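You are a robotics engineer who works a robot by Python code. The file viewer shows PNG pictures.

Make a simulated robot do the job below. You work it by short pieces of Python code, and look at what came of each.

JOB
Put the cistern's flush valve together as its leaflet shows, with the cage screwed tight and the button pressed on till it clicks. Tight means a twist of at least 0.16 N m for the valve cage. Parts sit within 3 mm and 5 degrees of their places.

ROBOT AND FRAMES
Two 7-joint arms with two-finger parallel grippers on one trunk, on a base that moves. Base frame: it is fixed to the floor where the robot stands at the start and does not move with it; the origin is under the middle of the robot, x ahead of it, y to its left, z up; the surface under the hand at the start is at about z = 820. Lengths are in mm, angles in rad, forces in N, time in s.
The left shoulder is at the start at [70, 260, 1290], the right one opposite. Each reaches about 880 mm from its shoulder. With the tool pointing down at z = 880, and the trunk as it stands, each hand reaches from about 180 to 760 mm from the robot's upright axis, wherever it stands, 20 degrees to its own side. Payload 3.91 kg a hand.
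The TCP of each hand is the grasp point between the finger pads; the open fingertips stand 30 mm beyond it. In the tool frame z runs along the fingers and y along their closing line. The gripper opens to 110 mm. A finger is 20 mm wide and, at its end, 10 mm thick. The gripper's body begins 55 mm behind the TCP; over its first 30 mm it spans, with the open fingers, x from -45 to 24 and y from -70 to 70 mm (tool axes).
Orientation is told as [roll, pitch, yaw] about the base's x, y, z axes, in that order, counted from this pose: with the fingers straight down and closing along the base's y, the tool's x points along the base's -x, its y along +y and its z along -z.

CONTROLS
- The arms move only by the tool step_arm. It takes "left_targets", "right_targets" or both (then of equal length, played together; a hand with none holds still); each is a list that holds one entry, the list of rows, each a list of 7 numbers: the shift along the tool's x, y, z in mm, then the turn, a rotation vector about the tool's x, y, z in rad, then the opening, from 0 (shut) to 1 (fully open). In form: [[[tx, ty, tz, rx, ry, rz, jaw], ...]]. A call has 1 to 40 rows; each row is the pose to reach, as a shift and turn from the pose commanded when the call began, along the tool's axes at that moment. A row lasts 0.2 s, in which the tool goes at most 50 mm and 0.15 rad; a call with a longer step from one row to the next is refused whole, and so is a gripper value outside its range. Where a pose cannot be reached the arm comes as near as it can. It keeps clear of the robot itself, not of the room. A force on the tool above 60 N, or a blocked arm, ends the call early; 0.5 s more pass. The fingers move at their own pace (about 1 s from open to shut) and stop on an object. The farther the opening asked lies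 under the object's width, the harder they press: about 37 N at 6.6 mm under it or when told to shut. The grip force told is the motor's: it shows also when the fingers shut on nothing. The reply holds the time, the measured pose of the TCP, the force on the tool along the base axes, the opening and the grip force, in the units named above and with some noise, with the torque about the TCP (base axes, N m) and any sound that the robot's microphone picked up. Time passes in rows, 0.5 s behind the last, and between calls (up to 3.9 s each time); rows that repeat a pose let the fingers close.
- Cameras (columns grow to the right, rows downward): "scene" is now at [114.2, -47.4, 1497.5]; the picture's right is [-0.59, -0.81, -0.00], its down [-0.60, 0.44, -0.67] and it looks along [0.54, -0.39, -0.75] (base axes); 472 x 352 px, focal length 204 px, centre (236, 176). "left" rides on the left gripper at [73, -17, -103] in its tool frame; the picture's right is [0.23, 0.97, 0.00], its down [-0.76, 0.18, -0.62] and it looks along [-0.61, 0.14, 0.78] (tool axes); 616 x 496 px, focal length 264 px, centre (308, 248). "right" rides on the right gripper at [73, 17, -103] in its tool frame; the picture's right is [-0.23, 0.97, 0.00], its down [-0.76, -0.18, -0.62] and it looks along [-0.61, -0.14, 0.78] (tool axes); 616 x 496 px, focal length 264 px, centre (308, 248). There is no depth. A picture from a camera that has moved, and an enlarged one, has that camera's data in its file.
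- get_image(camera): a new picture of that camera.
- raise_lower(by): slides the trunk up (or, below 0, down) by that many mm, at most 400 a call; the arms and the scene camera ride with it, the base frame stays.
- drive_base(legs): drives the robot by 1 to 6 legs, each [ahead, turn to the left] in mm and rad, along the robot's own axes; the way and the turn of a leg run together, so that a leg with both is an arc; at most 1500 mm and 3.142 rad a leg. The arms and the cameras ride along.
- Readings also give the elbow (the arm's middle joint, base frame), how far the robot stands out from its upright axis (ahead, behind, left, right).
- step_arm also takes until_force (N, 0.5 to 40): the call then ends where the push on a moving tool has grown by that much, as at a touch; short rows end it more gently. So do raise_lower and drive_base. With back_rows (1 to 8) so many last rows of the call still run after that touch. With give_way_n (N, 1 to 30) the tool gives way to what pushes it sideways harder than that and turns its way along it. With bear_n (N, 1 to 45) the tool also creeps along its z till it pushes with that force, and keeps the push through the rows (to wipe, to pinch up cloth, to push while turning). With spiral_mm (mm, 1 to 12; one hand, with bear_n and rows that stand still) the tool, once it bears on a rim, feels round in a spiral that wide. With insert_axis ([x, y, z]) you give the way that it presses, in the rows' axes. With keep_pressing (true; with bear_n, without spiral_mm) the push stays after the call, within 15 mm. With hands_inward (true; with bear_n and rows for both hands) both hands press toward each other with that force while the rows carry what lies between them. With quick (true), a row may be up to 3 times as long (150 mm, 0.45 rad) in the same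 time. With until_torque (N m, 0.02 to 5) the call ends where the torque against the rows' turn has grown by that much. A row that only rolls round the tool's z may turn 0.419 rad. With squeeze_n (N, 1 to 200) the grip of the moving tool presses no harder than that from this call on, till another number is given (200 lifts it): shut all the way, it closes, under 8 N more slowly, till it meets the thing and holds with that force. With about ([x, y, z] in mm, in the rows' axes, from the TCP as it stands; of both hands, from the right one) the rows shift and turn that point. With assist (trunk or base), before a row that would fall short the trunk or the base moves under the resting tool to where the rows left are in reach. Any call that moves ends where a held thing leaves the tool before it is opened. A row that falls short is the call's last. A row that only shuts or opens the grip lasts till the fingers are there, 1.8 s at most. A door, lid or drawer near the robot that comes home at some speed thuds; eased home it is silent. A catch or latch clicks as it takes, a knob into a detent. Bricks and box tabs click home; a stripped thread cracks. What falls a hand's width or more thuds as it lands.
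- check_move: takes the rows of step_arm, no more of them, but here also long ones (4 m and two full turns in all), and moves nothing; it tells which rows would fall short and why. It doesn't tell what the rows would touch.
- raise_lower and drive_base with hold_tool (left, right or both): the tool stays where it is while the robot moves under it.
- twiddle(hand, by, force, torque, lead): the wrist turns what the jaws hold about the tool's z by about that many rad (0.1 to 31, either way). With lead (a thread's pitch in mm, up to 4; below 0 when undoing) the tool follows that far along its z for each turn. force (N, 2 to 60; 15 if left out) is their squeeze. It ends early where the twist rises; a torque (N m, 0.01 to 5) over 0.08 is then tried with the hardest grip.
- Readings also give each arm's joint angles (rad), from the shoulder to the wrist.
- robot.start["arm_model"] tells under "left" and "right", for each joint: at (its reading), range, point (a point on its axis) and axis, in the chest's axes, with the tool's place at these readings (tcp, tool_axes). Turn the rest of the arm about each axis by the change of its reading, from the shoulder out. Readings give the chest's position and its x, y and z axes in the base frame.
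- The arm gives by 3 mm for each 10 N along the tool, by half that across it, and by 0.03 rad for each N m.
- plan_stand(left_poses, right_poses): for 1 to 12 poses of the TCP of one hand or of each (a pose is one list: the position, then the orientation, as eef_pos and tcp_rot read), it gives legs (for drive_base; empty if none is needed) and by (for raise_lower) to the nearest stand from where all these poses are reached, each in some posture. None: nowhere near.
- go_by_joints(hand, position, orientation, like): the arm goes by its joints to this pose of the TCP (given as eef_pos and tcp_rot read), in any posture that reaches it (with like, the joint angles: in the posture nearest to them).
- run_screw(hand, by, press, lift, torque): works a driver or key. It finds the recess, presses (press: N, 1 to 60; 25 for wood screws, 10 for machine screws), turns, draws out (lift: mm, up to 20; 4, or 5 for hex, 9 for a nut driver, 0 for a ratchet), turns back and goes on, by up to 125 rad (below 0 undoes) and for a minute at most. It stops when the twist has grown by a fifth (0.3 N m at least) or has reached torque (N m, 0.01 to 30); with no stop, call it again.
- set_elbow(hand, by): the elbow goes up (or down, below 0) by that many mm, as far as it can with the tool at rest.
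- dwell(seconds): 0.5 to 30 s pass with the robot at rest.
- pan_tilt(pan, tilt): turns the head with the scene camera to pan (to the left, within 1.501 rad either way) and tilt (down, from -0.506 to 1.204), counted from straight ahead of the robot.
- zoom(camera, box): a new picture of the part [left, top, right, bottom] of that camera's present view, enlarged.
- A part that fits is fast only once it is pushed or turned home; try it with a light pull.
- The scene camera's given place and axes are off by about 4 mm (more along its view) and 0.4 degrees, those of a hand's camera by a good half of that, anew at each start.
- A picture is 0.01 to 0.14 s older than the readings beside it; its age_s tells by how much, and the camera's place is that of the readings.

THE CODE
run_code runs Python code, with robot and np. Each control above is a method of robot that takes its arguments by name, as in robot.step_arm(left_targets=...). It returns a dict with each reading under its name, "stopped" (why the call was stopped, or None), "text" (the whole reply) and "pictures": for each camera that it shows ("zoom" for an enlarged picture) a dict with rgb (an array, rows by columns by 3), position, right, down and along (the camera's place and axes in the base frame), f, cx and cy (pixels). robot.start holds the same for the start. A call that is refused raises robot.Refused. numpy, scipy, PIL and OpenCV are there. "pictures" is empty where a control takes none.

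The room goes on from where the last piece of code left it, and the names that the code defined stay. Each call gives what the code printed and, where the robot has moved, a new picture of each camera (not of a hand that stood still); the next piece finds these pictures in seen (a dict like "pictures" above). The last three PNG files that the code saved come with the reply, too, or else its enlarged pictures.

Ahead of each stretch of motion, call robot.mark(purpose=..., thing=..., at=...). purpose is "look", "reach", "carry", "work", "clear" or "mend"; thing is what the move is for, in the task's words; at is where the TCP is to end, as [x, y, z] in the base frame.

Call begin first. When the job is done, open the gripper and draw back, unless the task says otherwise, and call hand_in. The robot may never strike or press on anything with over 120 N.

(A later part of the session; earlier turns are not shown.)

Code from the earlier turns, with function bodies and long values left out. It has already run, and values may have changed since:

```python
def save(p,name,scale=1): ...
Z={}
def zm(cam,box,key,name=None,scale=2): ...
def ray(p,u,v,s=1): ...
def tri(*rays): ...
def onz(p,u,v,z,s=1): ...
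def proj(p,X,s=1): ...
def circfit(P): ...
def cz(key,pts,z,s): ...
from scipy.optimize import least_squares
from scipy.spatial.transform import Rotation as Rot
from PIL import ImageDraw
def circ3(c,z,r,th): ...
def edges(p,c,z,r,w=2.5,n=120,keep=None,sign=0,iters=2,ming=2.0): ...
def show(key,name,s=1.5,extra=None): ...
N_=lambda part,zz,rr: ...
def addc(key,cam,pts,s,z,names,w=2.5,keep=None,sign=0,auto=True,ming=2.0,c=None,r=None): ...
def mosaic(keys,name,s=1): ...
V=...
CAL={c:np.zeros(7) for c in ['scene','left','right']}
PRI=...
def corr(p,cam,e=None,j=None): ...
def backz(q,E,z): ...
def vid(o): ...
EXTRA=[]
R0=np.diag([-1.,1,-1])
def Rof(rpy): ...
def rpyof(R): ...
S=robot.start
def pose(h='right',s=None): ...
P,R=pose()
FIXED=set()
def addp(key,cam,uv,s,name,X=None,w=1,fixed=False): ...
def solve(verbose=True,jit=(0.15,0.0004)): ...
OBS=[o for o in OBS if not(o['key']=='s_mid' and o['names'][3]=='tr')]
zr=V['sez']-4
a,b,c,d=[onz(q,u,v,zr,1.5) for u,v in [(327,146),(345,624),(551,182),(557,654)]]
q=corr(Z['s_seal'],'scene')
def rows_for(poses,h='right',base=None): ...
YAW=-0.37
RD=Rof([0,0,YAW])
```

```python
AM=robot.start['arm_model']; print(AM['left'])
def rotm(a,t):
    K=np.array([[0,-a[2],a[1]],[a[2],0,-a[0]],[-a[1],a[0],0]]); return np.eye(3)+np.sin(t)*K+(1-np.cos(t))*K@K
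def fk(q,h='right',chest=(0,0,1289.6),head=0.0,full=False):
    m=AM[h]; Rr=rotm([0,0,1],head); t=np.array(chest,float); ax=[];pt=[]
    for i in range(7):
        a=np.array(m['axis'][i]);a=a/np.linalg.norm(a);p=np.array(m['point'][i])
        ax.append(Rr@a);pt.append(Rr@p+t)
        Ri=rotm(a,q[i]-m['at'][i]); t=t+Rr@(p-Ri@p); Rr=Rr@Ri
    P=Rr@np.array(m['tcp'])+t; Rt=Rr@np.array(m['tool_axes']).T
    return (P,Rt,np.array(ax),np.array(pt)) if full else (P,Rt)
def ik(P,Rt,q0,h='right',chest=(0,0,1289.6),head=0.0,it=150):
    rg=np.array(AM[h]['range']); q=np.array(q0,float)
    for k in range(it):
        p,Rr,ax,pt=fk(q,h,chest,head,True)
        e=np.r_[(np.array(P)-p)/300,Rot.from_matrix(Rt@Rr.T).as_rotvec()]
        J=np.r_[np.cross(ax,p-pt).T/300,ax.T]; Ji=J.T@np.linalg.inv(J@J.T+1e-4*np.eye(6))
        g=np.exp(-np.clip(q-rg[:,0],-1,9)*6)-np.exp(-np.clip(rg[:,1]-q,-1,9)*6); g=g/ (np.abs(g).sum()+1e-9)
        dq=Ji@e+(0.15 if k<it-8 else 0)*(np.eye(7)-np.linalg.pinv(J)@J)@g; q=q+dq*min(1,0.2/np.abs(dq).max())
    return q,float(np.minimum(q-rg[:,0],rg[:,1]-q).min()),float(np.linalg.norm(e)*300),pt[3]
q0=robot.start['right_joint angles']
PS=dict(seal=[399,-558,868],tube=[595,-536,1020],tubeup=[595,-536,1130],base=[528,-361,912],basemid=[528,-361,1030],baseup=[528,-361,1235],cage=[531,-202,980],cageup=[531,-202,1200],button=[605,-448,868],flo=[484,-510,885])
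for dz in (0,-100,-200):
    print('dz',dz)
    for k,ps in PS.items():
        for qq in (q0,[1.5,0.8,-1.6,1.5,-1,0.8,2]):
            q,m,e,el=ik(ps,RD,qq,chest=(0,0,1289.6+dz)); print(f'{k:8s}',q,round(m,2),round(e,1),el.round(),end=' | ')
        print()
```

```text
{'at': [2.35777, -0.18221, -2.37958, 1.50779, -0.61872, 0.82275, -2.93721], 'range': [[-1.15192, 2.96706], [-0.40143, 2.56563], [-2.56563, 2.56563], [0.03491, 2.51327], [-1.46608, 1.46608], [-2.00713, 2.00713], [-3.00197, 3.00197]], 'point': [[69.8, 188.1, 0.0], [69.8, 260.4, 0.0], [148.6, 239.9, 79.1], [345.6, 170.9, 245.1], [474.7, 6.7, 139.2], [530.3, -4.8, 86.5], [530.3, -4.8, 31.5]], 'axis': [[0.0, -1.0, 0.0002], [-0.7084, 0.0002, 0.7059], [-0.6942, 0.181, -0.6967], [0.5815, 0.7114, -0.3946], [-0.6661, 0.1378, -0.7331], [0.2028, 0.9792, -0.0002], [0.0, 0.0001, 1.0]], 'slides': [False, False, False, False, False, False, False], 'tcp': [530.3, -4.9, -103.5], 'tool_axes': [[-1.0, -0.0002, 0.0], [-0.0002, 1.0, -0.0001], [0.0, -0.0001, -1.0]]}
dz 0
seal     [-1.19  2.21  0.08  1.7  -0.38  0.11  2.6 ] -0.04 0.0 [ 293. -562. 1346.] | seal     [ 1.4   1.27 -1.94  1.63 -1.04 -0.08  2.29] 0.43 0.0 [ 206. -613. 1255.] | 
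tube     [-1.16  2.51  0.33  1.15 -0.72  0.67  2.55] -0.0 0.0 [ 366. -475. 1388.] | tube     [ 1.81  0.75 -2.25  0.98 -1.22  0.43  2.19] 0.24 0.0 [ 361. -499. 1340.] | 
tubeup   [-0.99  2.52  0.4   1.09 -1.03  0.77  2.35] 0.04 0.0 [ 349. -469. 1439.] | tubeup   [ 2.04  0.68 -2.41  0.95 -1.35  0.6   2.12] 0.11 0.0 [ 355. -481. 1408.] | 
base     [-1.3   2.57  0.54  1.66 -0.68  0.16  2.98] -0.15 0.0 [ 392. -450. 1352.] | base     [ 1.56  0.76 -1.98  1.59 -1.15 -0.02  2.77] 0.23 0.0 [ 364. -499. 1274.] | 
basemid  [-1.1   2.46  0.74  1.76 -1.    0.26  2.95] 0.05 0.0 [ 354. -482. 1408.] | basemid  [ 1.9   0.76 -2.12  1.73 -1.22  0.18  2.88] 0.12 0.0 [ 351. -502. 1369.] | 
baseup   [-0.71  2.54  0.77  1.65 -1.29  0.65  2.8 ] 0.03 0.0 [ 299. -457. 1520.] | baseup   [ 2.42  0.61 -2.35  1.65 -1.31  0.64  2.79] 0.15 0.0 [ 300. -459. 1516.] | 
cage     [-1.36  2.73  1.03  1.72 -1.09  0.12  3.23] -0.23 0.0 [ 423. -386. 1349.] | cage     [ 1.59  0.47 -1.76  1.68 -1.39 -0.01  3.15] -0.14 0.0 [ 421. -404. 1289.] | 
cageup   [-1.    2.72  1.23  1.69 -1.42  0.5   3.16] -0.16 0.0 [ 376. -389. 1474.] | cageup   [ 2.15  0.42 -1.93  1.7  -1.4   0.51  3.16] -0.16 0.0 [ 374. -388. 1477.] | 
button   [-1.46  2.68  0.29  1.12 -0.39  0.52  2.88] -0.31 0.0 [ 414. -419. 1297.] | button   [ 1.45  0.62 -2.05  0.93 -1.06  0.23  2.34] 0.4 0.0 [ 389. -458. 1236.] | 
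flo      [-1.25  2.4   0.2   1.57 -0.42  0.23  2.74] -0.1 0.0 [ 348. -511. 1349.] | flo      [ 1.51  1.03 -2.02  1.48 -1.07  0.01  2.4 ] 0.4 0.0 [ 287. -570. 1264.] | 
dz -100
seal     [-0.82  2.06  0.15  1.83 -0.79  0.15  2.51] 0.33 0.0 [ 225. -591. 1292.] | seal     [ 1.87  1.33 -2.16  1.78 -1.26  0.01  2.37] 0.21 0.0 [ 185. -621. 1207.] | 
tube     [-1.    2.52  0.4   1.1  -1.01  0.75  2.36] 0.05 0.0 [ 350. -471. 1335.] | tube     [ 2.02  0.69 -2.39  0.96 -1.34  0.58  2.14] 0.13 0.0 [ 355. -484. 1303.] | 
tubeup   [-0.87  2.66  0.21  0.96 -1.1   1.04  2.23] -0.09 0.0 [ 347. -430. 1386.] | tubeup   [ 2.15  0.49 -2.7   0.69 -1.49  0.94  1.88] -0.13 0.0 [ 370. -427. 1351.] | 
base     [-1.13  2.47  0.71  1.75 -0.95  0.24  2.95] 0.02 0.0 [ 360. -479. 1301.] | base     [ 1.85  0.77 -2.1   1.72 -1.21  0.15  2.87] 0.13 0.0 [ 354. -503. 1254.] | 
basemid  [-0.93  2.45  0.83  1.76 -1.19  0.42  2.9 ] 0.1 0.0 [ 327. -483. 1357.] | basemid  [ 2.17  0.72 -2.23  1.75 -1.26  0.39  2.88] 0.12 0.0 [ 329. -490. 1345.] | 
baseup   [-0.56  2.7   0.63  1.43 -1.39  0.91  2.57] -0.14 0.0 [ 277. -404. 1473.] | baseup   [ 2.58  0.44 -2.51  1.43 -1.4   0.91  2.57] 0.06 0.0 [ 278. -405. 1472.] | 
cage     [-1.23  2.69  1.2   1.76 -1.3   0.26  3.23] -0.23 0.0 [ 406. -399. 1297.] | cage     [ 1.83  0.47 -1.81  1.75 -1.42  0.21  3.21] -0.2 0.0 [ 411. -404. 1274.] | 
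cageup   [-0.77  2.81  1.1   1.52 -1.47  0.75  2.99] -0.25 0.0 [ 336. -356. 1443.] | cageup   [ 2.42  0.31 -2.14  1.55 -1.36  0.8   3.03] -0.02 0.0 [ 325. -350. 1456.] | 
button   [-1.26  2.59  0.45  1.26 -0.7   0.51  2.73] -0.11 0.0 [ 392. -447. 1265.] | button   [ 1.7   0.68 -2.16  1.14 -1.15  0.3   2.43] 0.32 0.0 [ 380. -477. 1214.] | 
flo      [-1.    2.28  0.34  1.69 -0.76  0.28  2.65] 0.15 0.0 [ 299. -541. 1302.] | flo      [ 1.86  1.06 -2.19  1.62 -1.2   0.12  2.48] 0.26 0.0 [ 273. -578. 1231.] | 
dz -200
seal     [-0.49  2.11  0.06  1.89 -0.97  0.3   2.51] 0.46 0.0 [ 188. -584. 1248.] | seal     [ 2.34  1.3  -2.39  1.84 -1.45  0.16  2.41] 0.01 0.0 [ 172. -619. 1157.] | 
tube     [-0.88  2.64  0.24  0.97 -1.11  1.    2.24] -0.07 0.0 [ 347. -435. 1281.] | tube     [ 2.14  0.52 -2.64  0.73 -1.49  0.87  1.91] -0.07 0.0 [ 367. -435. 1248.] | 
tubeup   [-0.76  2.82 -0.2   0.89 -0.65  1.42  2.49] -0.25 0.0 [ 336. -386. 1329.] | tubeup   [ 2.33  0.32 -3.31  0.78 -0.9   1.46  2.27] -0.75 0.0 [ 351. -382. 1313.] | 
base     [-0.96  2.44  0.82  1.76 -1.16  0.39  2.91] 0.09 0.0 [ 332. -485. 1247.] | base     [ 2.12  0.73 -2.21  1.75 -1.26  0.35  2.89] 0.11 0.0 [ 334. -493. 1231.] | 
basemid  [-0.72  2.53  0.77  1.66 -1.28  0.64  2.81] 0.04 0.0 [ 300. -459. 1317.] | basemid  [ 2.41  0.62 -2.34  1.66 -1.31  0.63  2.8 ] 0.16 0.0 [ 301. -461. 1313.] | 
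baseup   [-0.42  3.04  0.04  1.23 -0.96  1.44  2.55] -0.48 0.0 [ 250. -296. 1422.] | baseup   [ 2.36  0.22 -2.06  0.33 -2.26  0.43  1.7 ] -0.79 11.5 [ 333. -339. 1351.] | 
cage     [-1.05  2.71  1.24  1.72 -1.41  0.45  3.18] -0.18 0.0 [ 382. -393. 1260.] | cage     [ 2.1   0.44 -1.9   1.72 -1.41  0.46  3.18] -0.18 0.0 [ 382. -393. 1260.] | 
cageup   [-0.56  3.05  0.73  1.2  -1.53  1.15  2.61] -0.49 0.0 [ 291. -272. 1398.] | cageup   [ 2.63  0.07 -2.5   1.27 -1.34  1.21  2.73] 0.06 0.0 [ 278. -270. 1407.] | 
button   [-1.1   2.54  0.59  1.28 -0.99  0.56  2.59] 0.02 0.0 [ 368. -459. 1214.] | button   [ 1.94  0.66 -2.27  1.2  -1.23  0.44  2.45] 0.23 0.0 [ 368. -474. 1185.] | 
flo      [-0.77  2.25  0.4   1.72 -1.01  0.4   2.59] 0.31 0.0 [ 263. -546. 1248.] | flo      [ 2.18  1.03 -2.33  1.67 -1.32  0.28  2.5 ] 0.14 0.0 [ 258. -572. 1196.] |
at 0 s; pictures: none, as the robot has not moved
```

```python
qB,m,e,el=ik([399,-558,980],RD,[1.5,0.8,-1.6,1.5,-1,0.8,2]); print(qB,m,el)
for t in np.linspace(0,1,11):
    p,Rr,ax,pt=fk(np.array(q0)*(1-t)+qB*t,full=True); print(p.round(),rpyof(Rr),pt[3].round())
for yw in (0.3,1.0):
  for k,ps in PS.items():
    q,m,e,el=ik(ps,Rof([0,0,yw]),qB); print(yw,f'{k:8s}',q,round(m,2),round(e,1),el.round())
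q=corr(Z['r_tube'],'right')
for z in (880,885,890,895): print(z,circfit([onz(q,u,v,z,1.5) for u,v in [(351,283),(418,226),(484,288),(470,321),(358,309)]]))
```

```text
[ 1.92  1.33 -2.19  1.79 -1.28  0.02  2.38] 0.18189290714627515 [ 183.02 -621.56 1312.48]
[ 438. -456. 1193.] [ 0.  0. -0.] [ 209. -531. 1515.]
[ 405. -531. 1199.] [-0.   -0.07 -0.21] [ 148. -561. 1508.]
[ 367. -586. 1183.] [ 0.04 -0.1  -0.39] [  95. -586. 1483.]
[ 333. -616. 1149.] [ 0.11 -0.1  -0.53] [  58. -606. 1445.]
[ 313. -625. 1103.] [ 0.17 -0.06 -0.61] [  38. -622. 1400.]
[ 308. -616. 1055.] [ 0.22 -0.01 -0.65] [  37. -632. 1355.]
[ 317. -595. 1013.] [ 0.24  0.03 -0.63] [  53. -638. 1317.]
[ 334. -571.  983.] [ 0.24  0.06 -0.58] [  81. -639. 1291.]
[ 356. -553.  967.] [ 0.2   0.06 -0.51] [ 116. -637. 1281.]
[ 378. -547.  966.] [ 0.12  0.04 -0.43] [ 152. -630. 1289.]
[ 399. -558.  980.] [ 0.    0.   -0.37] [ 183. -622. 1312.]
0.3 seal     [ 1.41  1.27 -1.95  1.63 -1.04 -0.08  1.62] 0.43 0.0 [ 206. -613. 1256.]
0.3 tube     [ 1.81  0.74 -2.26  0.98 -1.22  0.43  1.52] 0.25 0.0 [ 361. -499. 1340.]
0.3 tubeup   [ 2.04  0.68 -2.41  0.95 -1.35  0.6   1.45] 0.11 0.0 [ 355. -481. 1408.]
0.3 base     [ 1.62  0.73 -2.1   1.6  -1.07  0.02  2.14] 0.39 0.0 [ 369. -493. 1290.]
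0.3 basemid  [ 1.94  0.74 -2.21  1.74 -1.16  0.21  2.23] 0.31 0.0 [ 352. -497. 1381.]
0.3 baseup   [ 2.43  0.61 -2.37  1.65 -1.29  0.65  2.13] 0.18 0.0 [ 299. -457. 1519.]
0.3 cage     [ 1.78  0.41 -2.12  1.73 -1.09  0.13  2.57] 0.38 0.0 [ 423. -385. 1350.]
0.3 cageup   [ 2.3   0.36 -2.2   1.74 -1.13  0.61  2.57] 0.33 0.0 [ 353. -370. 1517.]
0.3 button   [ 1.46  0.62 -2.07  0.94 -1.05  0.24  1.68] 0.42 0.0 [ 390. -457. 1238.]
0.3 flo      [ 1.52  1.03 -2.04  1.48 -1.06  0.02  1.74] 0.41 0.0 [ 288. -570. 1266.]
1.0 seal     [ 1.41  1.27 -1.95  1.63 -1.04 -0.08  0.92] 0.43 0.0 [ 206. -613. 1256.]
1.0 tube     [ 1.81  0.74 -2.26  0.98 -1.22  0.43  0.82] 0.25 0.0 [ 361. -499. 1340.]
1.0 tubeup   [ 2.04  0.68 -2.41  0.95 -1.35  0.6   0.75] 0.11 0.0 [ 355. -481. 1408.]
1.0 base     [ 1.62  0.73 -2.1   1.6  -1.07  0.02  1.44] 0.39 0.0 [ 369. -493. 1290.]
1.0 basemid  [ 1.95  0.74 -2.21  1.74 -1.16  0.21  1.53] 0.31 0.0 [ 352. -497. 1381.]
1.0 baseup   [ 2.43  0.61 -2.37  1.65 -1.29  0.65  1.43] 0.18 0.0 [ 299. -457. 1519.]
1.0 cage     [ 1.8   0.4  -2.14  1.73 -1.07  0.13  1.87] 0.4 0.0 [ 423. -383. 1354.]
1.0 cageup   [ 2.3   0.36 -2.21  1.74 -1.12  0.61  1.87] 0.35 0.0 [ 352. -369. 1519.]
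1.0 button   [ 1.46  0.62 -2.07  0.94 -1.05  0.24  0.98] 0.42 0.0 [ 390. -457. 1238.]
1.0 flo      [ 1.52  1.03 -2.04  1.48 -1.06  0.02  1.04] 0.41 0.0 [ 288. -570. 1266.]
880 (array([ 600.3 , -538.85]), np.float64(16.38), 0.12)
885 (array([ 597.47, -537.66]), np.float64(16.18), 0.11)
890 (array([ 594.65, -536.47]), np.float64(15.99), 0.11)
895 (array([ 591.82, -535.28]), np.float64(15.79), 0.11)
at 0 s; pictures: none, as the robot has not moved
```

```python
def brief(r,h='right'):
    global S
    S=r
    print('t',r.get('t'),'stop:',r['stopped'],'| pos',r[h+'_eef_pos'],r[h+'_tcp_rot'],'F',r[h+'_wrist_force'],'T',r[h+'_wrist_torque'],'open',r[h+'_opening'],r[h+'_grasp_force'])
    std=set(robot.start.keys())
    ex={k:v for k,v in r.items() if k not in std}
    if ex: print('   ',ex)
robot.mark(purpose='reach',thing='seal',at=[399,-558,868])
r=robot.go_by_joints(hand='right',position=[399,-558,975],orientation=[0,0,YAW],like=[float(a) for a in qB]); brief(r); print(r['text'])
```

```text
t 5.0 stop: None | pos [399.0, -558.9, 976.0] [-0.002, -0.004, -0.371] F [-0.5, 0.8, -0.1] T [0.01, 0.0, -0.02] open 110.0 0.0
t: 5.0
left_eef_pos: [530.9, -5.9, 1184.9]
left_tcp_rot: [0.0, 0.001, -0.001]
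left_wrist_force: [-0.1, 0.1, 0.6]
left_wrist_torque: [0.0, 0.0, -0.05]
left_opening: 110.0
left_grasp_force: 0.1
left_joint angles: [2.353, -0.182, -2.374, 1.506, -0.628, 0.82, -2.943]
left_elbow: [346.3, 173.0, 1535.5]
right_eef_pos: [399.0, -558.9, 976.0]
right_tcp_rot: [-0.002, -0.004, -0.371]
right_wrist_force: [-0.5, 0.8, -0.1]
right_wrist_torque: [0.01, 0.0, -0.02]
right_opening: 110.0
right_grasp_force: 0.0
right_joint angles: [1.897, 1.333, -2.175, 1.792, -1.272, 0.007, 2.381]
right_elbow: [185.0, -619.6, 1309.9]
trunk travel left (down, up): [-800.0, 140.0]
robot x, y, heading: [-1.8, -0.3, 0.004]
stands out: [580.0, 284.0, 326.0, 694.0]
chest position: [0.9, -0.6, 1289.8]
chest axes: [[1.0, 0.0, -0.0003], [0.0, 1.0, 0.0004], [0.0003, -0.0004, 1.0]]
head pan, tilt: [-0.634, 0.843]
at 5 s; pictures: scene, right
```

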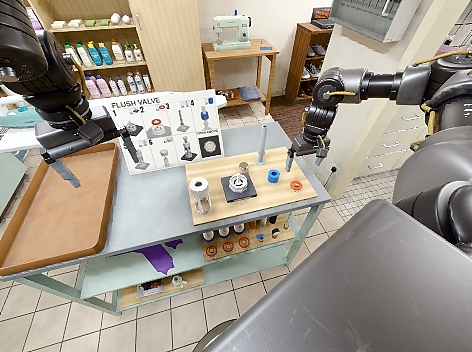

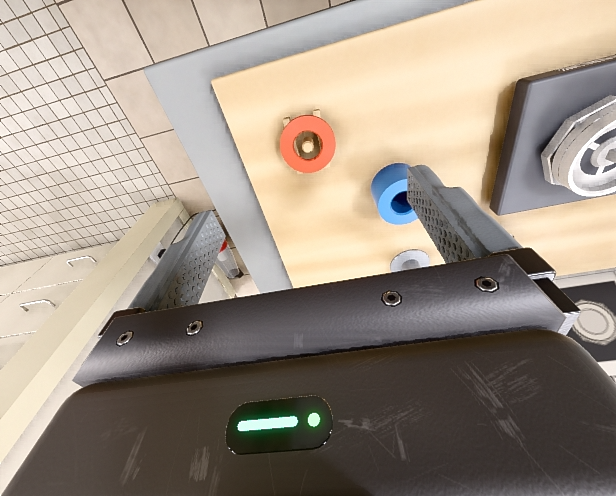

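```python
def zat(cam,X,rad,key,name=None):
    full=robot.get_image(camera=cam)['pictures'][cam]; q=corr(full,cam); H,W=full['rgb'].shape[:2]
    th=np.linspace(0,6.28,24); U=proj(q,circ3(X[:2],X[2],rad,th)); lo=U.min(0); hi=U.max(0); c=(lo+hi)/2
    w=max(hi[0]-lo[0],(hi[1]-lo[1])*W/H,W/7); w=min(w,W); h=w*H/W
    l=np.clip(c[0]-w/2,0,W-w); t=np.clip(c[1]-h/2,0,H-h)
    p=zm(cam,[int(l),int(t),int(l+w),int(t+h)],key,name,1.5 if cam!='scene' else 2); return p
def autoc(key,cam,names,w=4,keep=None,sign=0,ming=3.0,add=True,arc=None,wt=1):
    q=corr(Z[key],cam); g=[V[a] for a in names]; kk=keep
    if arc is not None:   # 'far' or 'near' half as seen from the camera
        d=np.array(g[:2])-q['position'][:2]; d/=np.linalg.norm(d); sg=1 if arc=='far' else -1
        kk=lambda u:(keep is None or keep(u)) and sg*((backz(q,np.array([u]),g[2])[0,:2]-g[:2])@d)>0
    E,c,r,sd=edges(q,np.array(g[:2]),g[2],g[3],w=w,keep=kk,sign=sign,ming=ming,iters=1)
    E,c,r,sd=edges(q,c,g[2],r,w=2,keep=kk,sign=sign,ming=ming,iters=1)
    if add: OBS.append(dict(key=key,cam=cam,E=E,names=names,kind='c',w=wt))
    print(key,names[2],len(E),'c',c,'r',r,'sd',sd,'model',np.round(g,2)); return c,r
zat('right',[V['sex'],V['sey'],V['sez']],35,'r2_seal'); autoc('r2_seal','right',N_('se','sez','ser'),w=7,arc='far')
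zat('right',[V['bx'],V['by'],V['rimz']],40,'r2_base'); autoc('r2_base','right',N_('b','rimz','rimr'),w=6,sign=-1); autoc('r2_base','right',N_('b','seatz','holer'),w=6,sign=1,ming=20)
p=zat('right',[V['fx'],V['fy'],V['fz']-15],40,'r2_f')
ulim=proj(corr(p,'right'),pose()[0]+pose()[1]@np.array([0,52,30]))[0,0]
autoc('r2_f','right',N_('f','fz','fr'),w=6,keep=lambda u:u[0]<ulim); autoc('r2_f','right',N_('f','z0','fr'),w=6,keep=lambda u:u[0]<ulim,arc='near')
mosaic(['r2_seal','r2_base','r2_f'],'a.png'); solve()
```

```text
r2_seal sez 59 c [ 398.76 -558.37] r 24.53 sd 0.03 model [ 399.32 -557.88  841.92   24.47]
r2_base rimz 55 c [ 528.66 -361.19] r 33.62 sd 0.05 model [ 528.06 -361.05  880.81   33.5 ]
r2_base seatz 59 c [ 528.67 -361.23] r 18.98 sd 0.03 model [ 528.06 -361.05  870.97   18.88]
r2_f fz 52 c [ 483.68 -510.48] r 23.53 sd 0.03 model [ 483.68 -509.84  866.72   23.44]
r2_f z0 39 c [ 483.59 -510.47] r 23.57 sd 0.02 model [ 483.68 -509.84  830.95   23.44]
sex=398.55(0.4) sey=-557.49(0.3) sez=843.25(0.9) ser=24.42(0.0) bx=527.49(0.5) by=-361.20(0.3) rimz=882.19(0.8) rimr=33.44(0.1) seatz=872.39(0.8) holer=18.86(0.0) fx=482.88(0.4) fy=-509.70(0.3) fz=868.20(0.8) fr=23.41(0.0) z0=832.39(0.8) tx=593.91(0.6) ty=-536.42(0.4) tz=1021.36(0.7) tr=11.01(0.0) tri=8.36(0.0) tfz=834.88(1.0) tfr=24.43(0.1) cx=530.97(0.6) cy=-202.79(0.5) cz=972.96(0.7) cr=29.14(0.0) cfr=29.13(0.1) pinz=921.93(1.1) ux=603.96(0.6) uy=-447.78(0.4) uz=854.38(0.9) ur=18.87(0.0)
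scene [-1.51  3.35 17.66] [-0.75  0.21 -2.84  1.82] sd [1.03 0.75 2.8  0.88 1.35 1.37 3.42]
left [-0.15 -1.24  2.83] [ 0.43 -3.82  0.17  0.57] sd [0.74 0.71 0.86 1.17 1.28 1.41 2.07]
right [ 0.13  1.16 -1.18] [-2.32  0.42  2.71 -0.44] sd [0.31 0.33 0.7  0.7  1.2  1.46 1.18]
cost 105.1 [('s_mid', 'fz', 0.16), ('r_tube', 'tz', 0.17), ('r_tube', 'tz', 0.16), ('s_mid', 'tz', 0.22), ('r_f1', 'fin0Z', 1.83), ('r_f1', 'fin1Z', 5.76), ('r_f2', 'fin2Z', 4.81), ('r_f2', 'fin3Z', 5.58), ('r_base', 'pinz', 0.34), ('s_base', 'pinz', 0.37), ('s_mid', 'uz', 0.2)]
at 5 s; pictures: a.png
```

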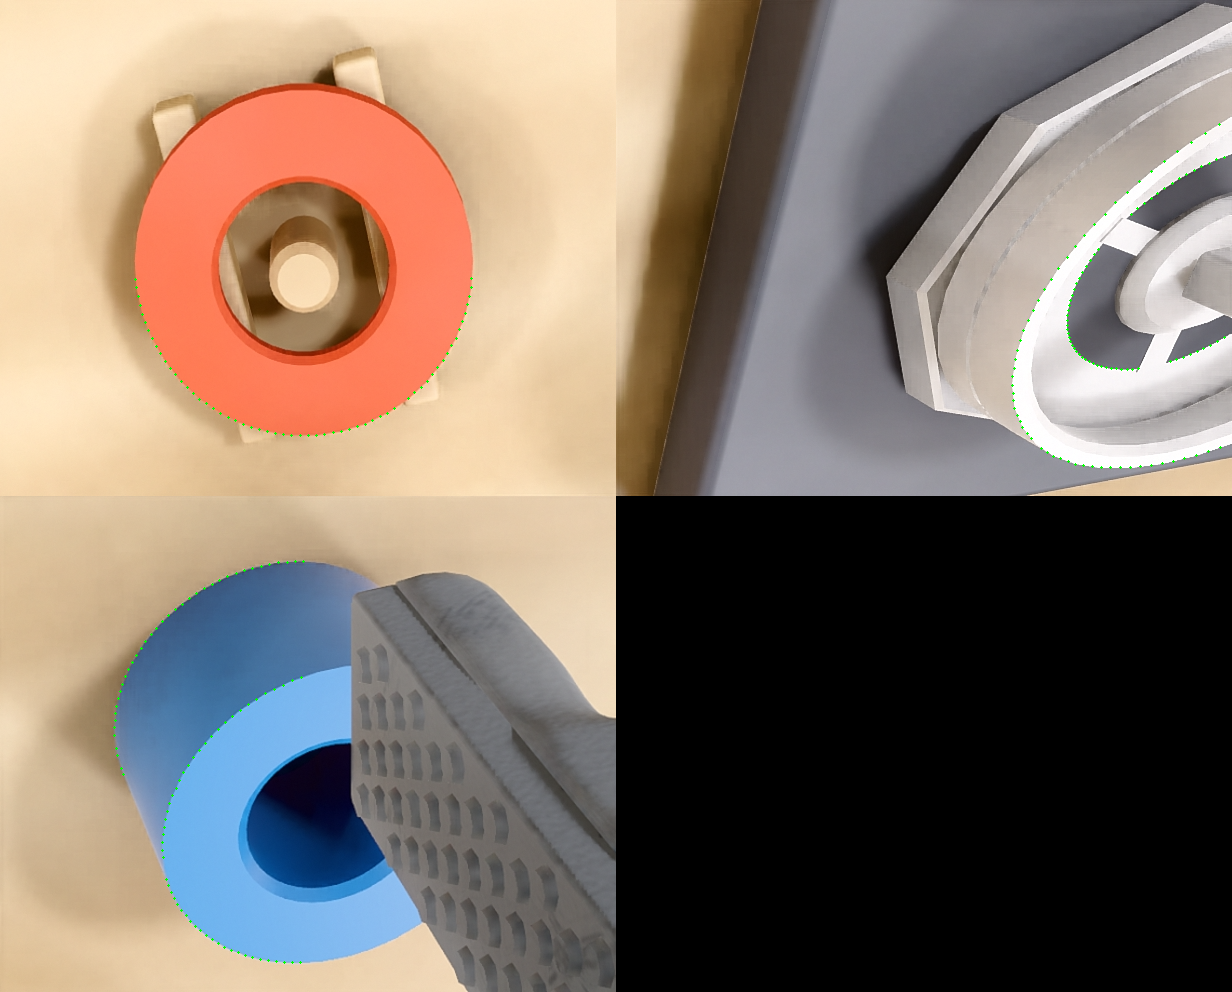

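```python
from scipy.ndimage import gaussian_filter1d
def path(wps,Rend=None,jaw=None,h='right',vmax=42,wmax=0.13,round_mm=15,rot_span=(0,1),jaw_span=(0,0.8),nmin=2,j0=None):
    """smooth rows through waypoints; returns list of (pos,R,jaw)"""
    P,R=pose(h); Rend=R if Rend is None else Rend
    j0=JAW[h] if j0 is None else j0; jaw=j0 if jaw is None else jaw
    W=np.array([P]+[np.array(w,float) for w in wps]); L=np.r_[0,np.cumsum(np.linalg.norm(np.diff(W,axis=0),axis=1)+1e-9)]
    s=np.linspace(0,L[-1],400); D=np.stack([np.interp(s,L,W[:,k]) for k in range(3)],1)
    if len(wps)>1 and round_mm>0:
        pad=np.r_[2*D[0]-D[:0:-1],D,2*D[-1]-D[-2::-1]]; D=gaussian_filter1d(pad,round_mm/(L[-1]/399),axis=0)[399:799]
    Ls=np.r_[0,np.cumsum(np.linalg.norm(np.diff(D,axis=0),axis=1)+1e-12)]
    rv=Rot.from_matrix(R.T@Rend).as_rotvec()
    for n in range(nmin,41):
        v=np.minimum(np.minimum(np.arange(1,n+1)/3,np.arange(n,0,-1)/3.5),1); u=np.cumsum(v)/v.sum()
        a=np.clip((u-rot_span[0])/(rot_span[1]-rot_span[0]),0,1)
        if np.diff(np.r_[0,u]).max()*Ls[-1]<=vmax and np.diff(np.r_[0,a]).max()*np.linalg.norm(rv)<=wmax: break
    b=np.clip((u-jaw_span[0])/(jaw_span[1]-jaw_span[0]),0,1)
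    return [(np.array([np.interp(ui*Ls[-1],Ls,D[:,k]) for k in range(3)]),R@Rot.from_rotvec(rv*ai).as_matrix(),j0+(jaw-j0)*bi) for ui,ai,bi in zip(u,a,b)]
JAW={'right':1.0,'left':1.0}
def run(poses,h='right',check=True,**kw):
    rows=rows_for(poses,h)
    if check:
        t=robot.check_move(**{h+'_targets':[rows]})['text']
        if 'every row is in reach' not in t: raise RuntimeError(t)
    r=robot.step_arm(**{h+'_targets':[rows]},**kw); JAW[h]=poses[-1][2]; brief(r,h); return r
def raw(rows,h='right',**kw):
    r=robot.step_arm(**{h+'_targets':[[[float(a) for a in row] for row in rows]]},**kw); JAW[h]=rows[-1][6]; brief(r,h); return r
r=run(path([[V['sex'],V['sey'],868.3]],RD,64/110,vmax=30,jaw_span=(0,0.6)))
p=zat('right',[V['sex'],V['sey'],V['sez']],45,'r3_seal'); autoc('r3_seal','right',N_('se','sez','ser'),w=7,arc='far',add=False); show('r3_seal','a.png')
zat('scene',[V['sex'],V['sey'],V['sez']],60,'tmp','b.png')
```

```text
t 6.8 stop: None | pos [397.7, -556.7, 867.0] [-0.001, 0.005, -0.371] F [-0.9, -0.5, 0.3] T [0.05, 0.04, -0.01] open 63.9 0.0
    {"right joints allow a turn about the tool's z of": [0.698, -5.411]}
r3_seal sez 60 c [ 398.89 -557.28] r 24.21 sd 0.03 model [ 398.55 -557.49  843.25   24.42]
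at 7 s; pictures: scene, right, a.png, b.png
```

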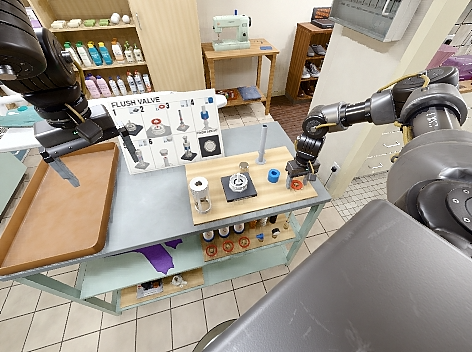

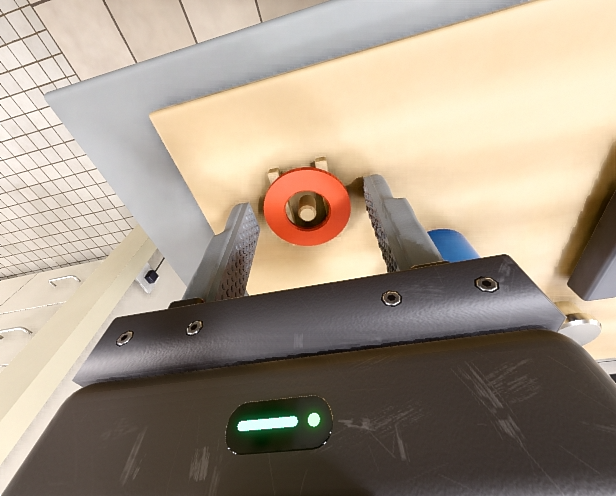

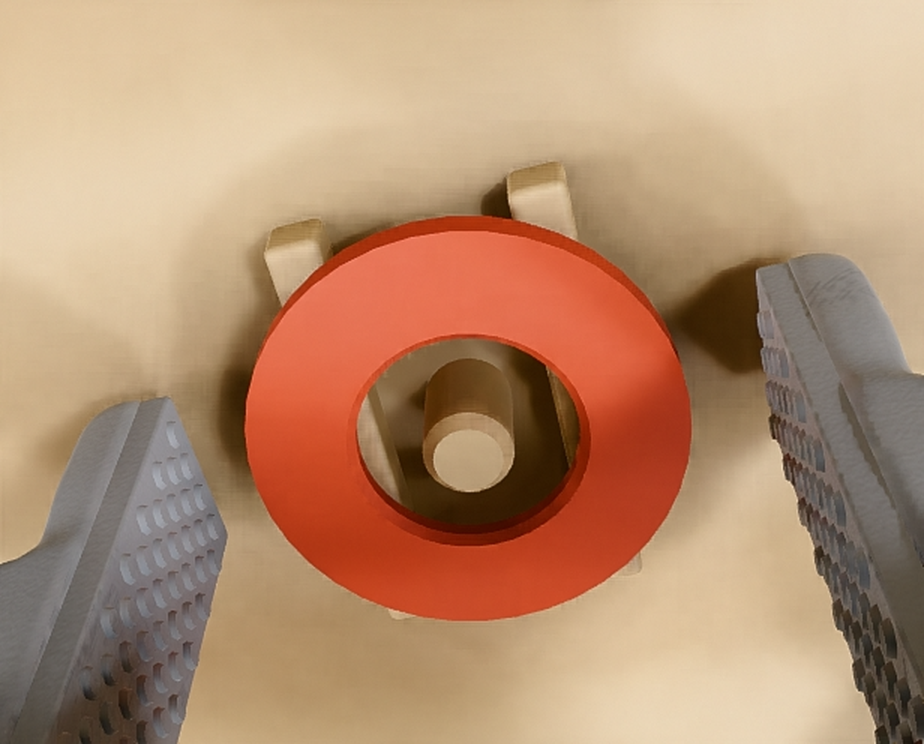

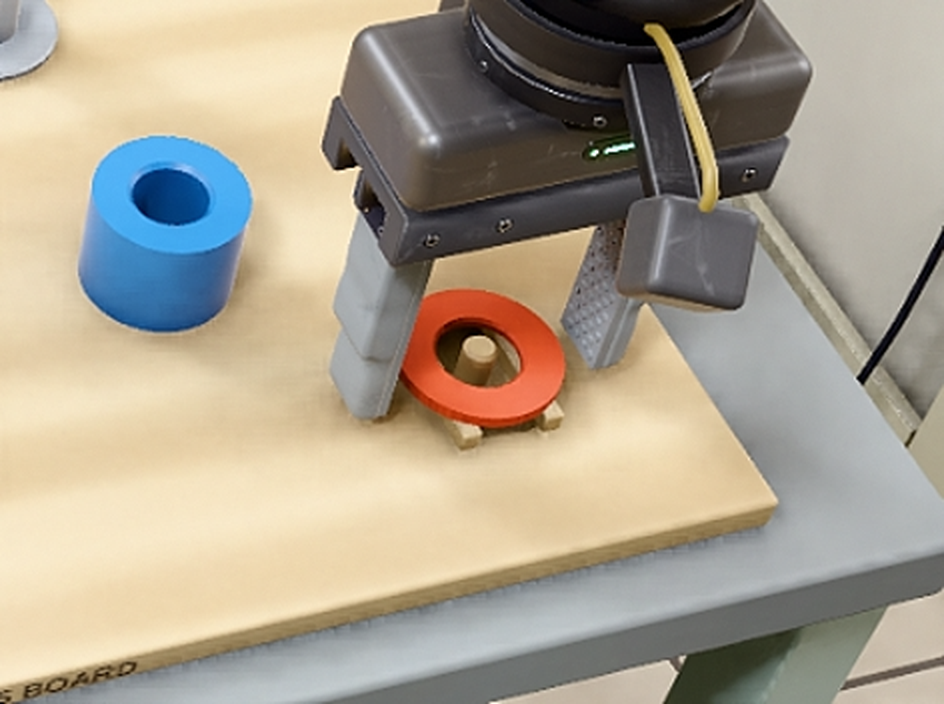

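```python
for i in range(4):
    g=robot.get_image(camera='right'); print(g['pictures']['right']['position'],g['pictures']['right']['along']*1000,g['text'][:80])
autoc('r3_seal','right',N_('se','sez','ser'),w=7,arc='far'); solve()
P,R=pose(); d=R.T@(np.array([V['sex'],V['sey'],V['sez']+25.3])-P); print(d)
d=np.clip(d,-1.5,1.5)
r=raw([[*d,0,0,0,56/110],[*d,0,0,0,0]],squeeze_n=10)
p=zat('right',[V['sex'],V['sey'],V['sez']],45,'r4_seal'); autoc('r4_seal','right',N_('se','sez','ser'),w=7,arc='far',add=False); show('r4_seal','a.png')
```

```text
[ 336.3 -513.7  969.9] [ 509.8 -352.7 -784.7] taken
[ 336.3 -513.7  969.9] [ 509.8 -352.7 -784.7] taken
[ 336.3 -513.7  969.9] [ 509.8 -352.7 -784.7] taken
[ 336.3 -513.7  969.9] [ 509.8 -352.7 -784.7] taken
r3_seal sez 60 c [ 398.89 -557.28] r 24.21 sd 0.03 model [ 398.55 -557.49  843.25   24.42]
sex=398.98(0.4) sey=-557.85(0.3) sez=842.30(0.7) ser=24.44(0.0) bx=527.83(0.4) by=-361.08(0.3) rimz=881.43(0.7) rimr=33.49(0.0) seatz=871.61(0.7) holer=18.89(0.0) fx=483.35(0.4) fy=-509.85(0.3) fz=867.38(0.7) fr=23.45(0.0) z0=831.51(0.7) tx=594.53(0.5) ty=-536.46(0.4) tz=1020.80(0.7) tr=11.03(0.0) tri=8.37(0.0) tfz=834.10(0.9) tfr=24.46(0.1) cx=531.12(0.6) cy=-202.44(0.4) cz=972.31(0.7) cr=29.19(0.0) cfr=29.16(0.1) pinz=921.21(1.1) ux=604.53(0.5) uy=-447.69(0.4) uz=853.56(0.8) ur=18.90(0.0)
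scene [-1.11  3.77 16.8 ] [-0.66 -0.71 -3.63  2.4 ] sd [1.01 0.73 2.78 0.88 1.34 1.36 3.41]
left [ 0.42 -1.39  2.97] [ 0.43 -3.17 -0.77  0.58] sd [0.66 0.69 0.81 1.17 1.28 1.4  2.07]
right [-0.12  1.12 -0.93] [-2.45  0.87  1.74 -0.36] sd [0.29 0.32 0.66 0.7  1.17 1.45 1.17]
cost 113.8 [('s_mid', 'fz', 0.16), ('r_tube', 'tz', 0.17), ('r_tube', 'tz', 0.16), ('s_mid', 'tz', 0.22), ('r_f1', 'fin0Z', 1.5), ('r_f1', 'fin1Z', 4.85), ('r_f2', 'fin2Z', 3.45), ('r_f2', 'fin3Z', 4.69), ('r_base', 'pinz', 0.34), ('s_base', 'pinz', 0.36), ('s_mid', 'uz', 0.2)]
[-1.61 -0.61 -0.61]
t 8.3 stop: None | pos [399.7, -557.9, 867.9] [0.0, 0.006, -0.372] F [-1.2, -0.3, 1.1] T [-0.01, 0.02, 0.0] open 48.5 9.4
    {"right joints allow a turn about the tool's z of": [0.698, -5.411]}
r4_seal sez 56 c [ 399.55 -557.99] r 24.4 sd 0.03 model [ 398.98 -557.85  842.3    24.44]
at 8 s; pictures: scene, right, a.png
```

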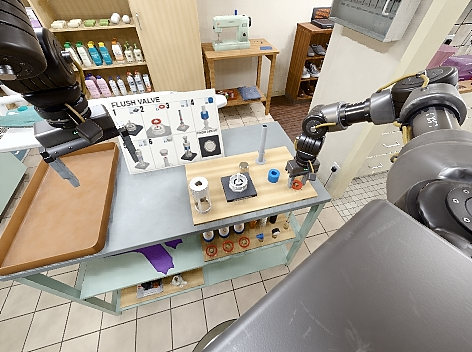

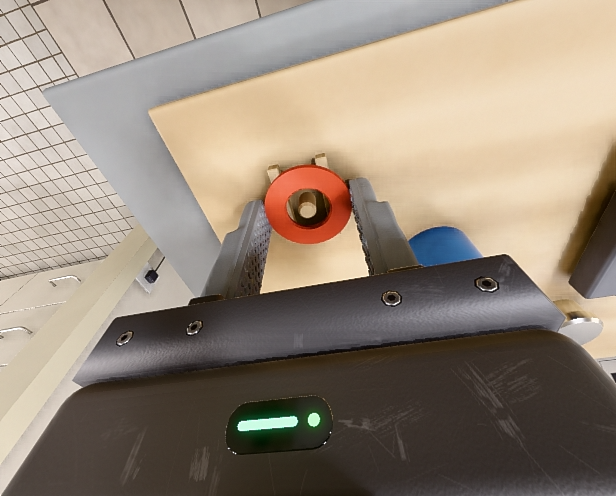

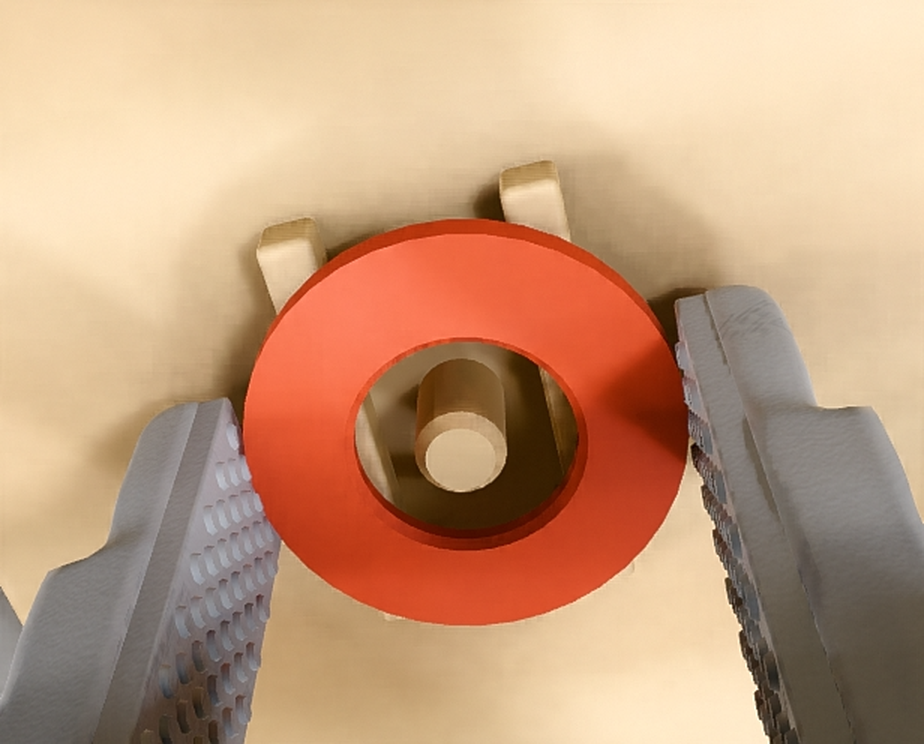

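```python
R1=Rof([0,0,0.15])
robot.mark(purpose='carry',thing='seal',at=[528,-361,913])
B=np.array([V['bx'],V['by']])
r=run(path([[400,-557,915],[470,-450,972],[*B,972],[*B,928]],R1,0,vmax=36,round_mm=12,rot_span=(0.1,0.8)))
p=zat('right',[*B,V['rimz']+8],48,'r5','a.png')
zat('scene',[*B,V['rimz']+8],60,'tmp','b.png')
```

```text
t 11.1 stop: None | pos [525.6, -360.2, 928.0] [0.001, -0.002, 0.152] F [-0.4, 0.1, 0.6] T [-0.01, -0.01, 0.0] open 48.5 9.2
    {"right joints allow a turn about the tool's z of": [0.698, -5.411]}
at 11 s; pictures: scene, right, a.png, b.png
```

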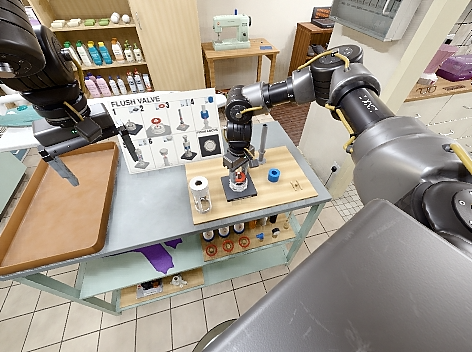

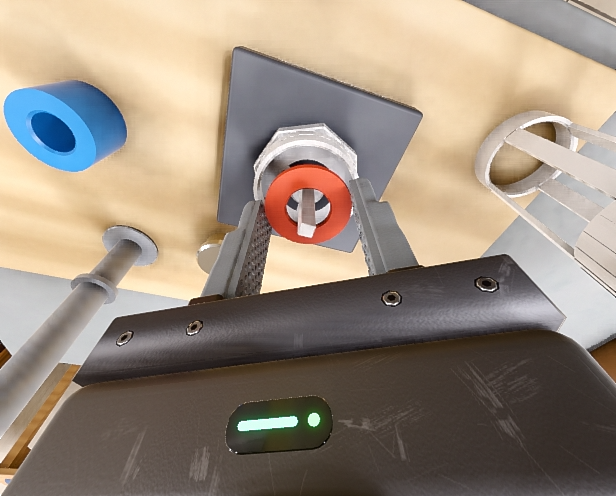

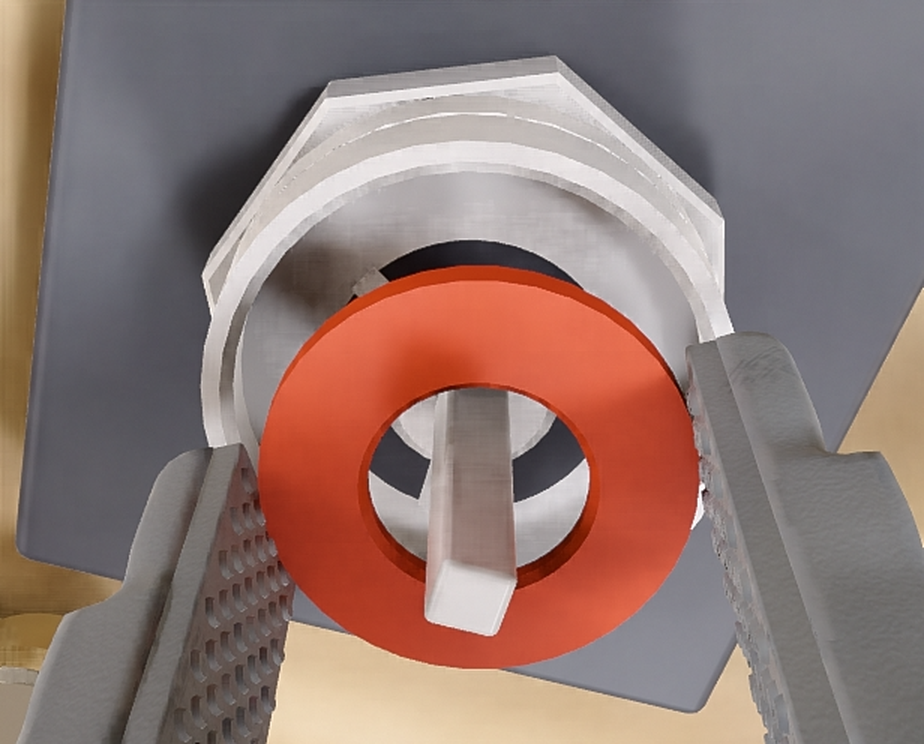

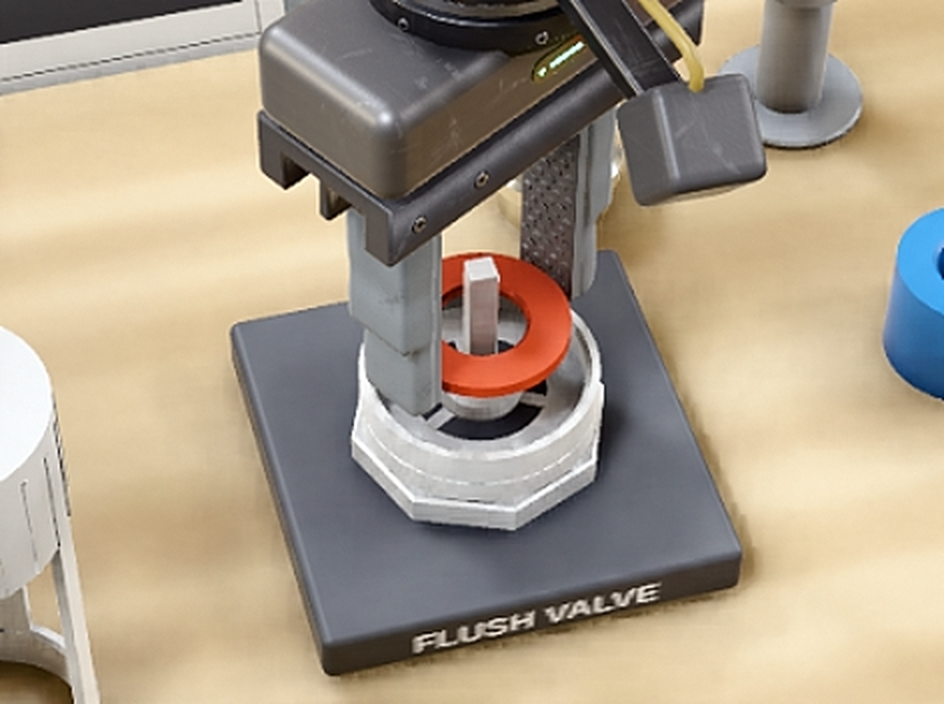

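```python
def withr(key,cam,c,r,z,rtrue):
    q=corr(Z[key],cam); return q['position']+(np.array([*c,z])-q['position'])*rtrue/r
P,R=pose()
c,rr=autoc('r5','right',N_('b','rimz','rimr'),w=5,sign=-1,keep=lambda u:u[1]*1.5<(430 if u[0]*1.5<400 else 320)); Xr=withr('r5','right',c,rr,V['rimz'],V['rimr'])
V.update(hx=P[0],hy=P[1],hz=P[2]-25.8)
c,rr=autoc('r5','right',('hx','hy','hz','ser'),w=5,add=False,arc='far'); Xs=withr('r5','right',c,rr,V['hz'],V['ser'])
print('rim',Xr,'seal',Xs,'seal in tool',R.T@(Xs-P))
addp('r5','right',(470.5,598),1.5,('bx','by','pinz'),w=3)
zat('right',[V['fx'],V['fy'],V['fz']-10],36,'r5_f'); autoc('r5_f','right',N_('f','fz','fr'),w=7); autoc('r5_f','right',N_('f','z0','fr'),w=6,arc='near')
zat('right',[V['cx'],V['cy'],V['z0']+5],42,'r5_c'); autoc('r5_c','right',N_('c','z0','cfr'),w=6,arc='near')
zat('right',[V['tx'],V['ty'],V['z0']+5],42,'r5_t'); autoc('r5_t','right',N_('t','tfz','tfr'),w=6,arc='far',wt=2)
mosaic(['r5','r5_f','r5_c','r5_t'],'a.png'); JT=(0.35,0.001); solve(jit=JT)
```

```text
r5 rimz 29 c [ 529.06 -360.65] r 33.95 sd 0.07 model [ 527.83 -361.08  881.43   33.49]
r5 hz 59 c [ 527.39 -359.3 ] r 24.54 sd 0.06 model [ 525.6  -360.2   902.2    24.44]
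rim [ 528.   -360.56  883.48] seal [ 527.07 -359.27  902.75] seal in tool [-1.54  0.67 25.26]
r5_f fz 118 c [ 484.2  -508.64] r 23.36 sd 0.03 model [ 483.35 -509.85  867.38   23.45]
r5_f z0 40 c [ 484.23 -508.69] r 23.39 sd 0.03 model [ 483.35 -509.85  831.51   23.45]
r5_c z0 56 c [ 531.86 -201.85] r 29.12 sd 0.04 model [ 531.12 -202.44  831.51   29.16]
r5_t tfz 27 c [ 594.7  -535.22] r 24.9 sd 0.14 model [ 594.53 -536.46  834.1    24.46]
sex=399.17(0.4) sey=-557.96(0.3) sez=841.34(0.9) ser=24.50(0.0) bx=528.41(0.5) by=-360.98(0.3) rimz=880.47(0.9) rimr=33.55(0.1) seatz=870.63(0.9) holer=18.93(0.0) fx=483.78(0.5) fy=-509.97(0.3) fz=866.36(0.9) fr=23.49(0.0) z0=830.41(0.9) tx=594.82(0.6) ty=-536.63(0.4) tz=1020.39(0.7) tr=11.04(0.0) tri=8.38(0.0) tfz=833.63(0.9) tfr=24.50(0.1) cx=531.85(0.6) cy=-202.01(0.5) cz=971.49(0.8) cr=29.25(0.0) cfr=29.22(0.1) pinz=919.96(1.0) ux=605.17(0.6) uy=-447.81(0.4) uz=852.60(1.0) ur=18.93(0.0)
scene [-1.51  4.25 14.74] [-0.37 -0.71 -2.87  4.08] sd [1.02 0.76 2.65 1.2  1.55 1.58 3.23]
left [ 1.13 -0.77  3.59] [ 0.41 -3.57 -0.22  0.58] sd [0.75 0.73 0.88 1.43 1.49 1.59 2.08]
right [-0.14  0.83 -0.78] [-2.33  0.15  2.1   0.23] sd [0.32 0.37 0.74 0.79 1.19 1.41 1.01]
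cost 137.3 [('s_mid', 'z0', 0.16), ('r_tube', 'tz', 0.17), ('r_tube', 'tz', 0.16), ('s_mid', 'tz', 0.22), ('r_f1', 'fin0Z', 0.82), ('r_f1', 'fin1Z', 4.42), ('r_f2', 'fin2Z', 4.17), ('r_f2', 'fin3Z', 3.93), ('r_base', 'pinz', 0.4), ('s_base', 'pinz', 0.67), ('s_mid', 'uz', 0.2), ('r5', 'pinz', 0.99), ('r5_t', 'tfz', 0.24)]
at 11 s; pictures: a.png
```

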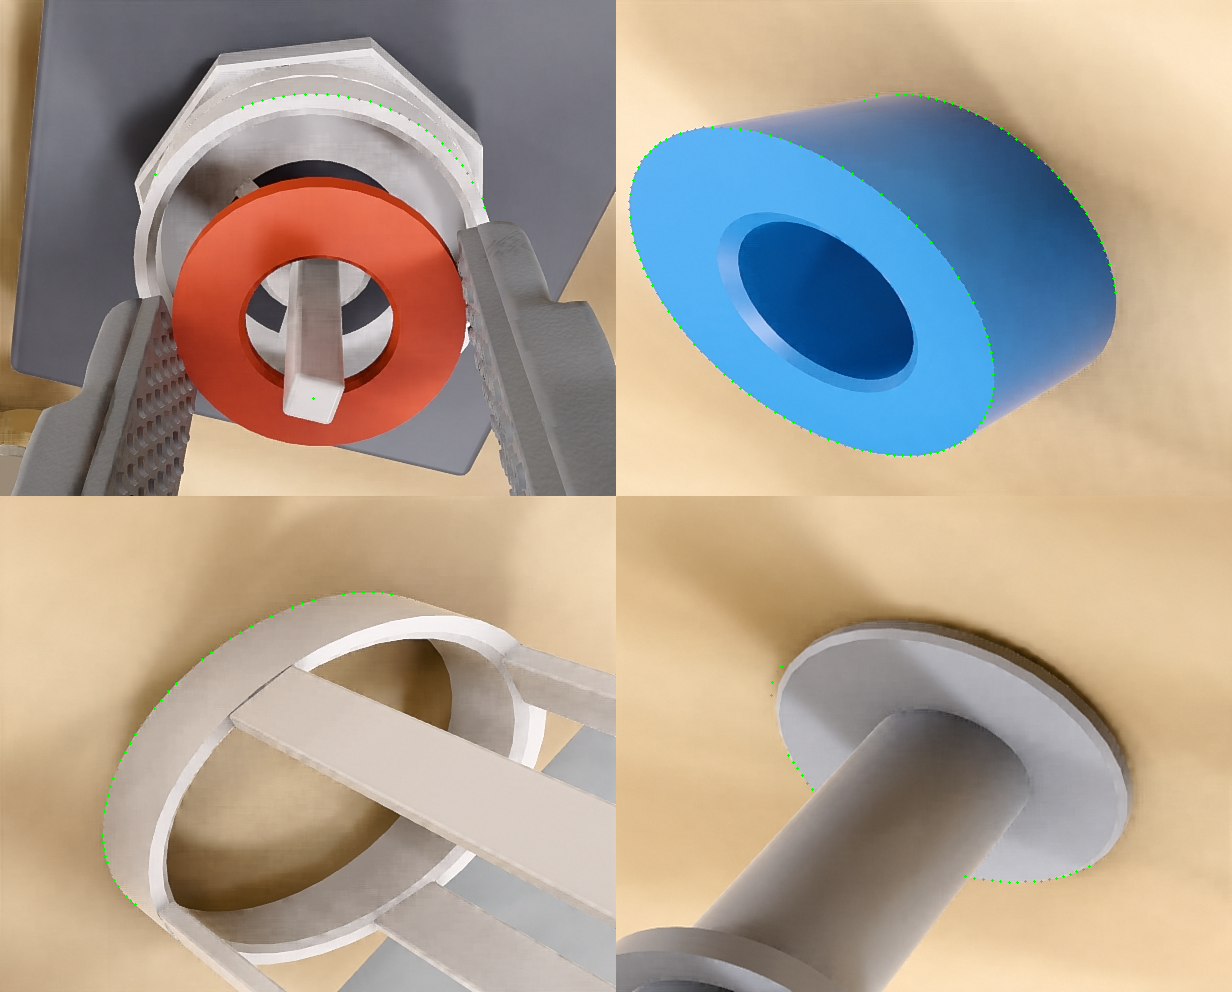

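```python
OBS=[o for o in OBS if not(o['key']=='r5' and o['kind']=='c') and o['key']!='r5_t']
q=corr(Z['r5'],'right')
print('pin',onz(q,470.5,598,V['pinz'],1.5))
print('rim by hand',circfit([onz(q,u,v,V['rimz'],1.5) for u,v in [(207,443),(201,385),(211,322),(280,214),(365,161),(470,141),(600,173),(690,249),(733,330)]]))
c,rr=autoc('r5','right',N_('b','seatz','holer'),w=6,sign=1,ming=25,keep=lambda u:(u[1]*1.5<268 and 395<u[0]*1.5<570) or (u[1]*1.5>478 and (385<u[0]*1.5<415 or 520<u[0]*1.5<575)))
c,rr=autoc('r5','right',('hx','hy','hz','ser'),w=8,add=False,arc='far'); Xs=withr('r5','right',c,rr,V['hz'],V['ser']); print(Xs)
def toolpose(p,h='right'):
    p0=robot.start['pictures'][h]; P0,R0_=pose(h,robot.start)
    def M(p):
        u,_,vt=np.linalg.svd(np.c_[p['right'],p['down'],p['along']]); return u@vt
    Rc=R0_.T@M(p0); tc=R0_.T@(np.array(p0['position'])-P0); Rt=M(p)@Rc.T
    return np.array(p['position'])-Rt@tc,Rt
for k in ('r3_seal','r4_seal','r5','r5_f'): a,b=toolpose(Z[k]); print(k,a,rpyof(b)*1000)
```

```text
pin [ 528.51 -360.47  919.96]
rim by hand (array([ 528.78, -360.6 ]), np.float64(33.46), 0.09)
r5 seatz 34 c [ 528.7 -360.5] r 18.93 sd 0.02 model [ 528.41 -360.98  870.63   18.93]
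r5 hz 53 c [ 527.14 -359.36] r 24.42 sd 0.04 model [ 525.6 -360.2  902.2   24.5]
[ 527.38 -359.38  901.79]
r3_seal [ 398.39 -556.57  867.61] [  -0.05    4.24 -374.24]
r4_seal [ 399.26 -557.96  868.22] [   0.75    6.55 -375.1 ]
r5 [ 526.36 -359.44  928.92] [  1.51  -0.4  150.93]
r5_f [ 526.36 -359.44  928.92] [  1.51  -0.4  150.93]
at 11 s; pictures: none, as the robot has not moved
```

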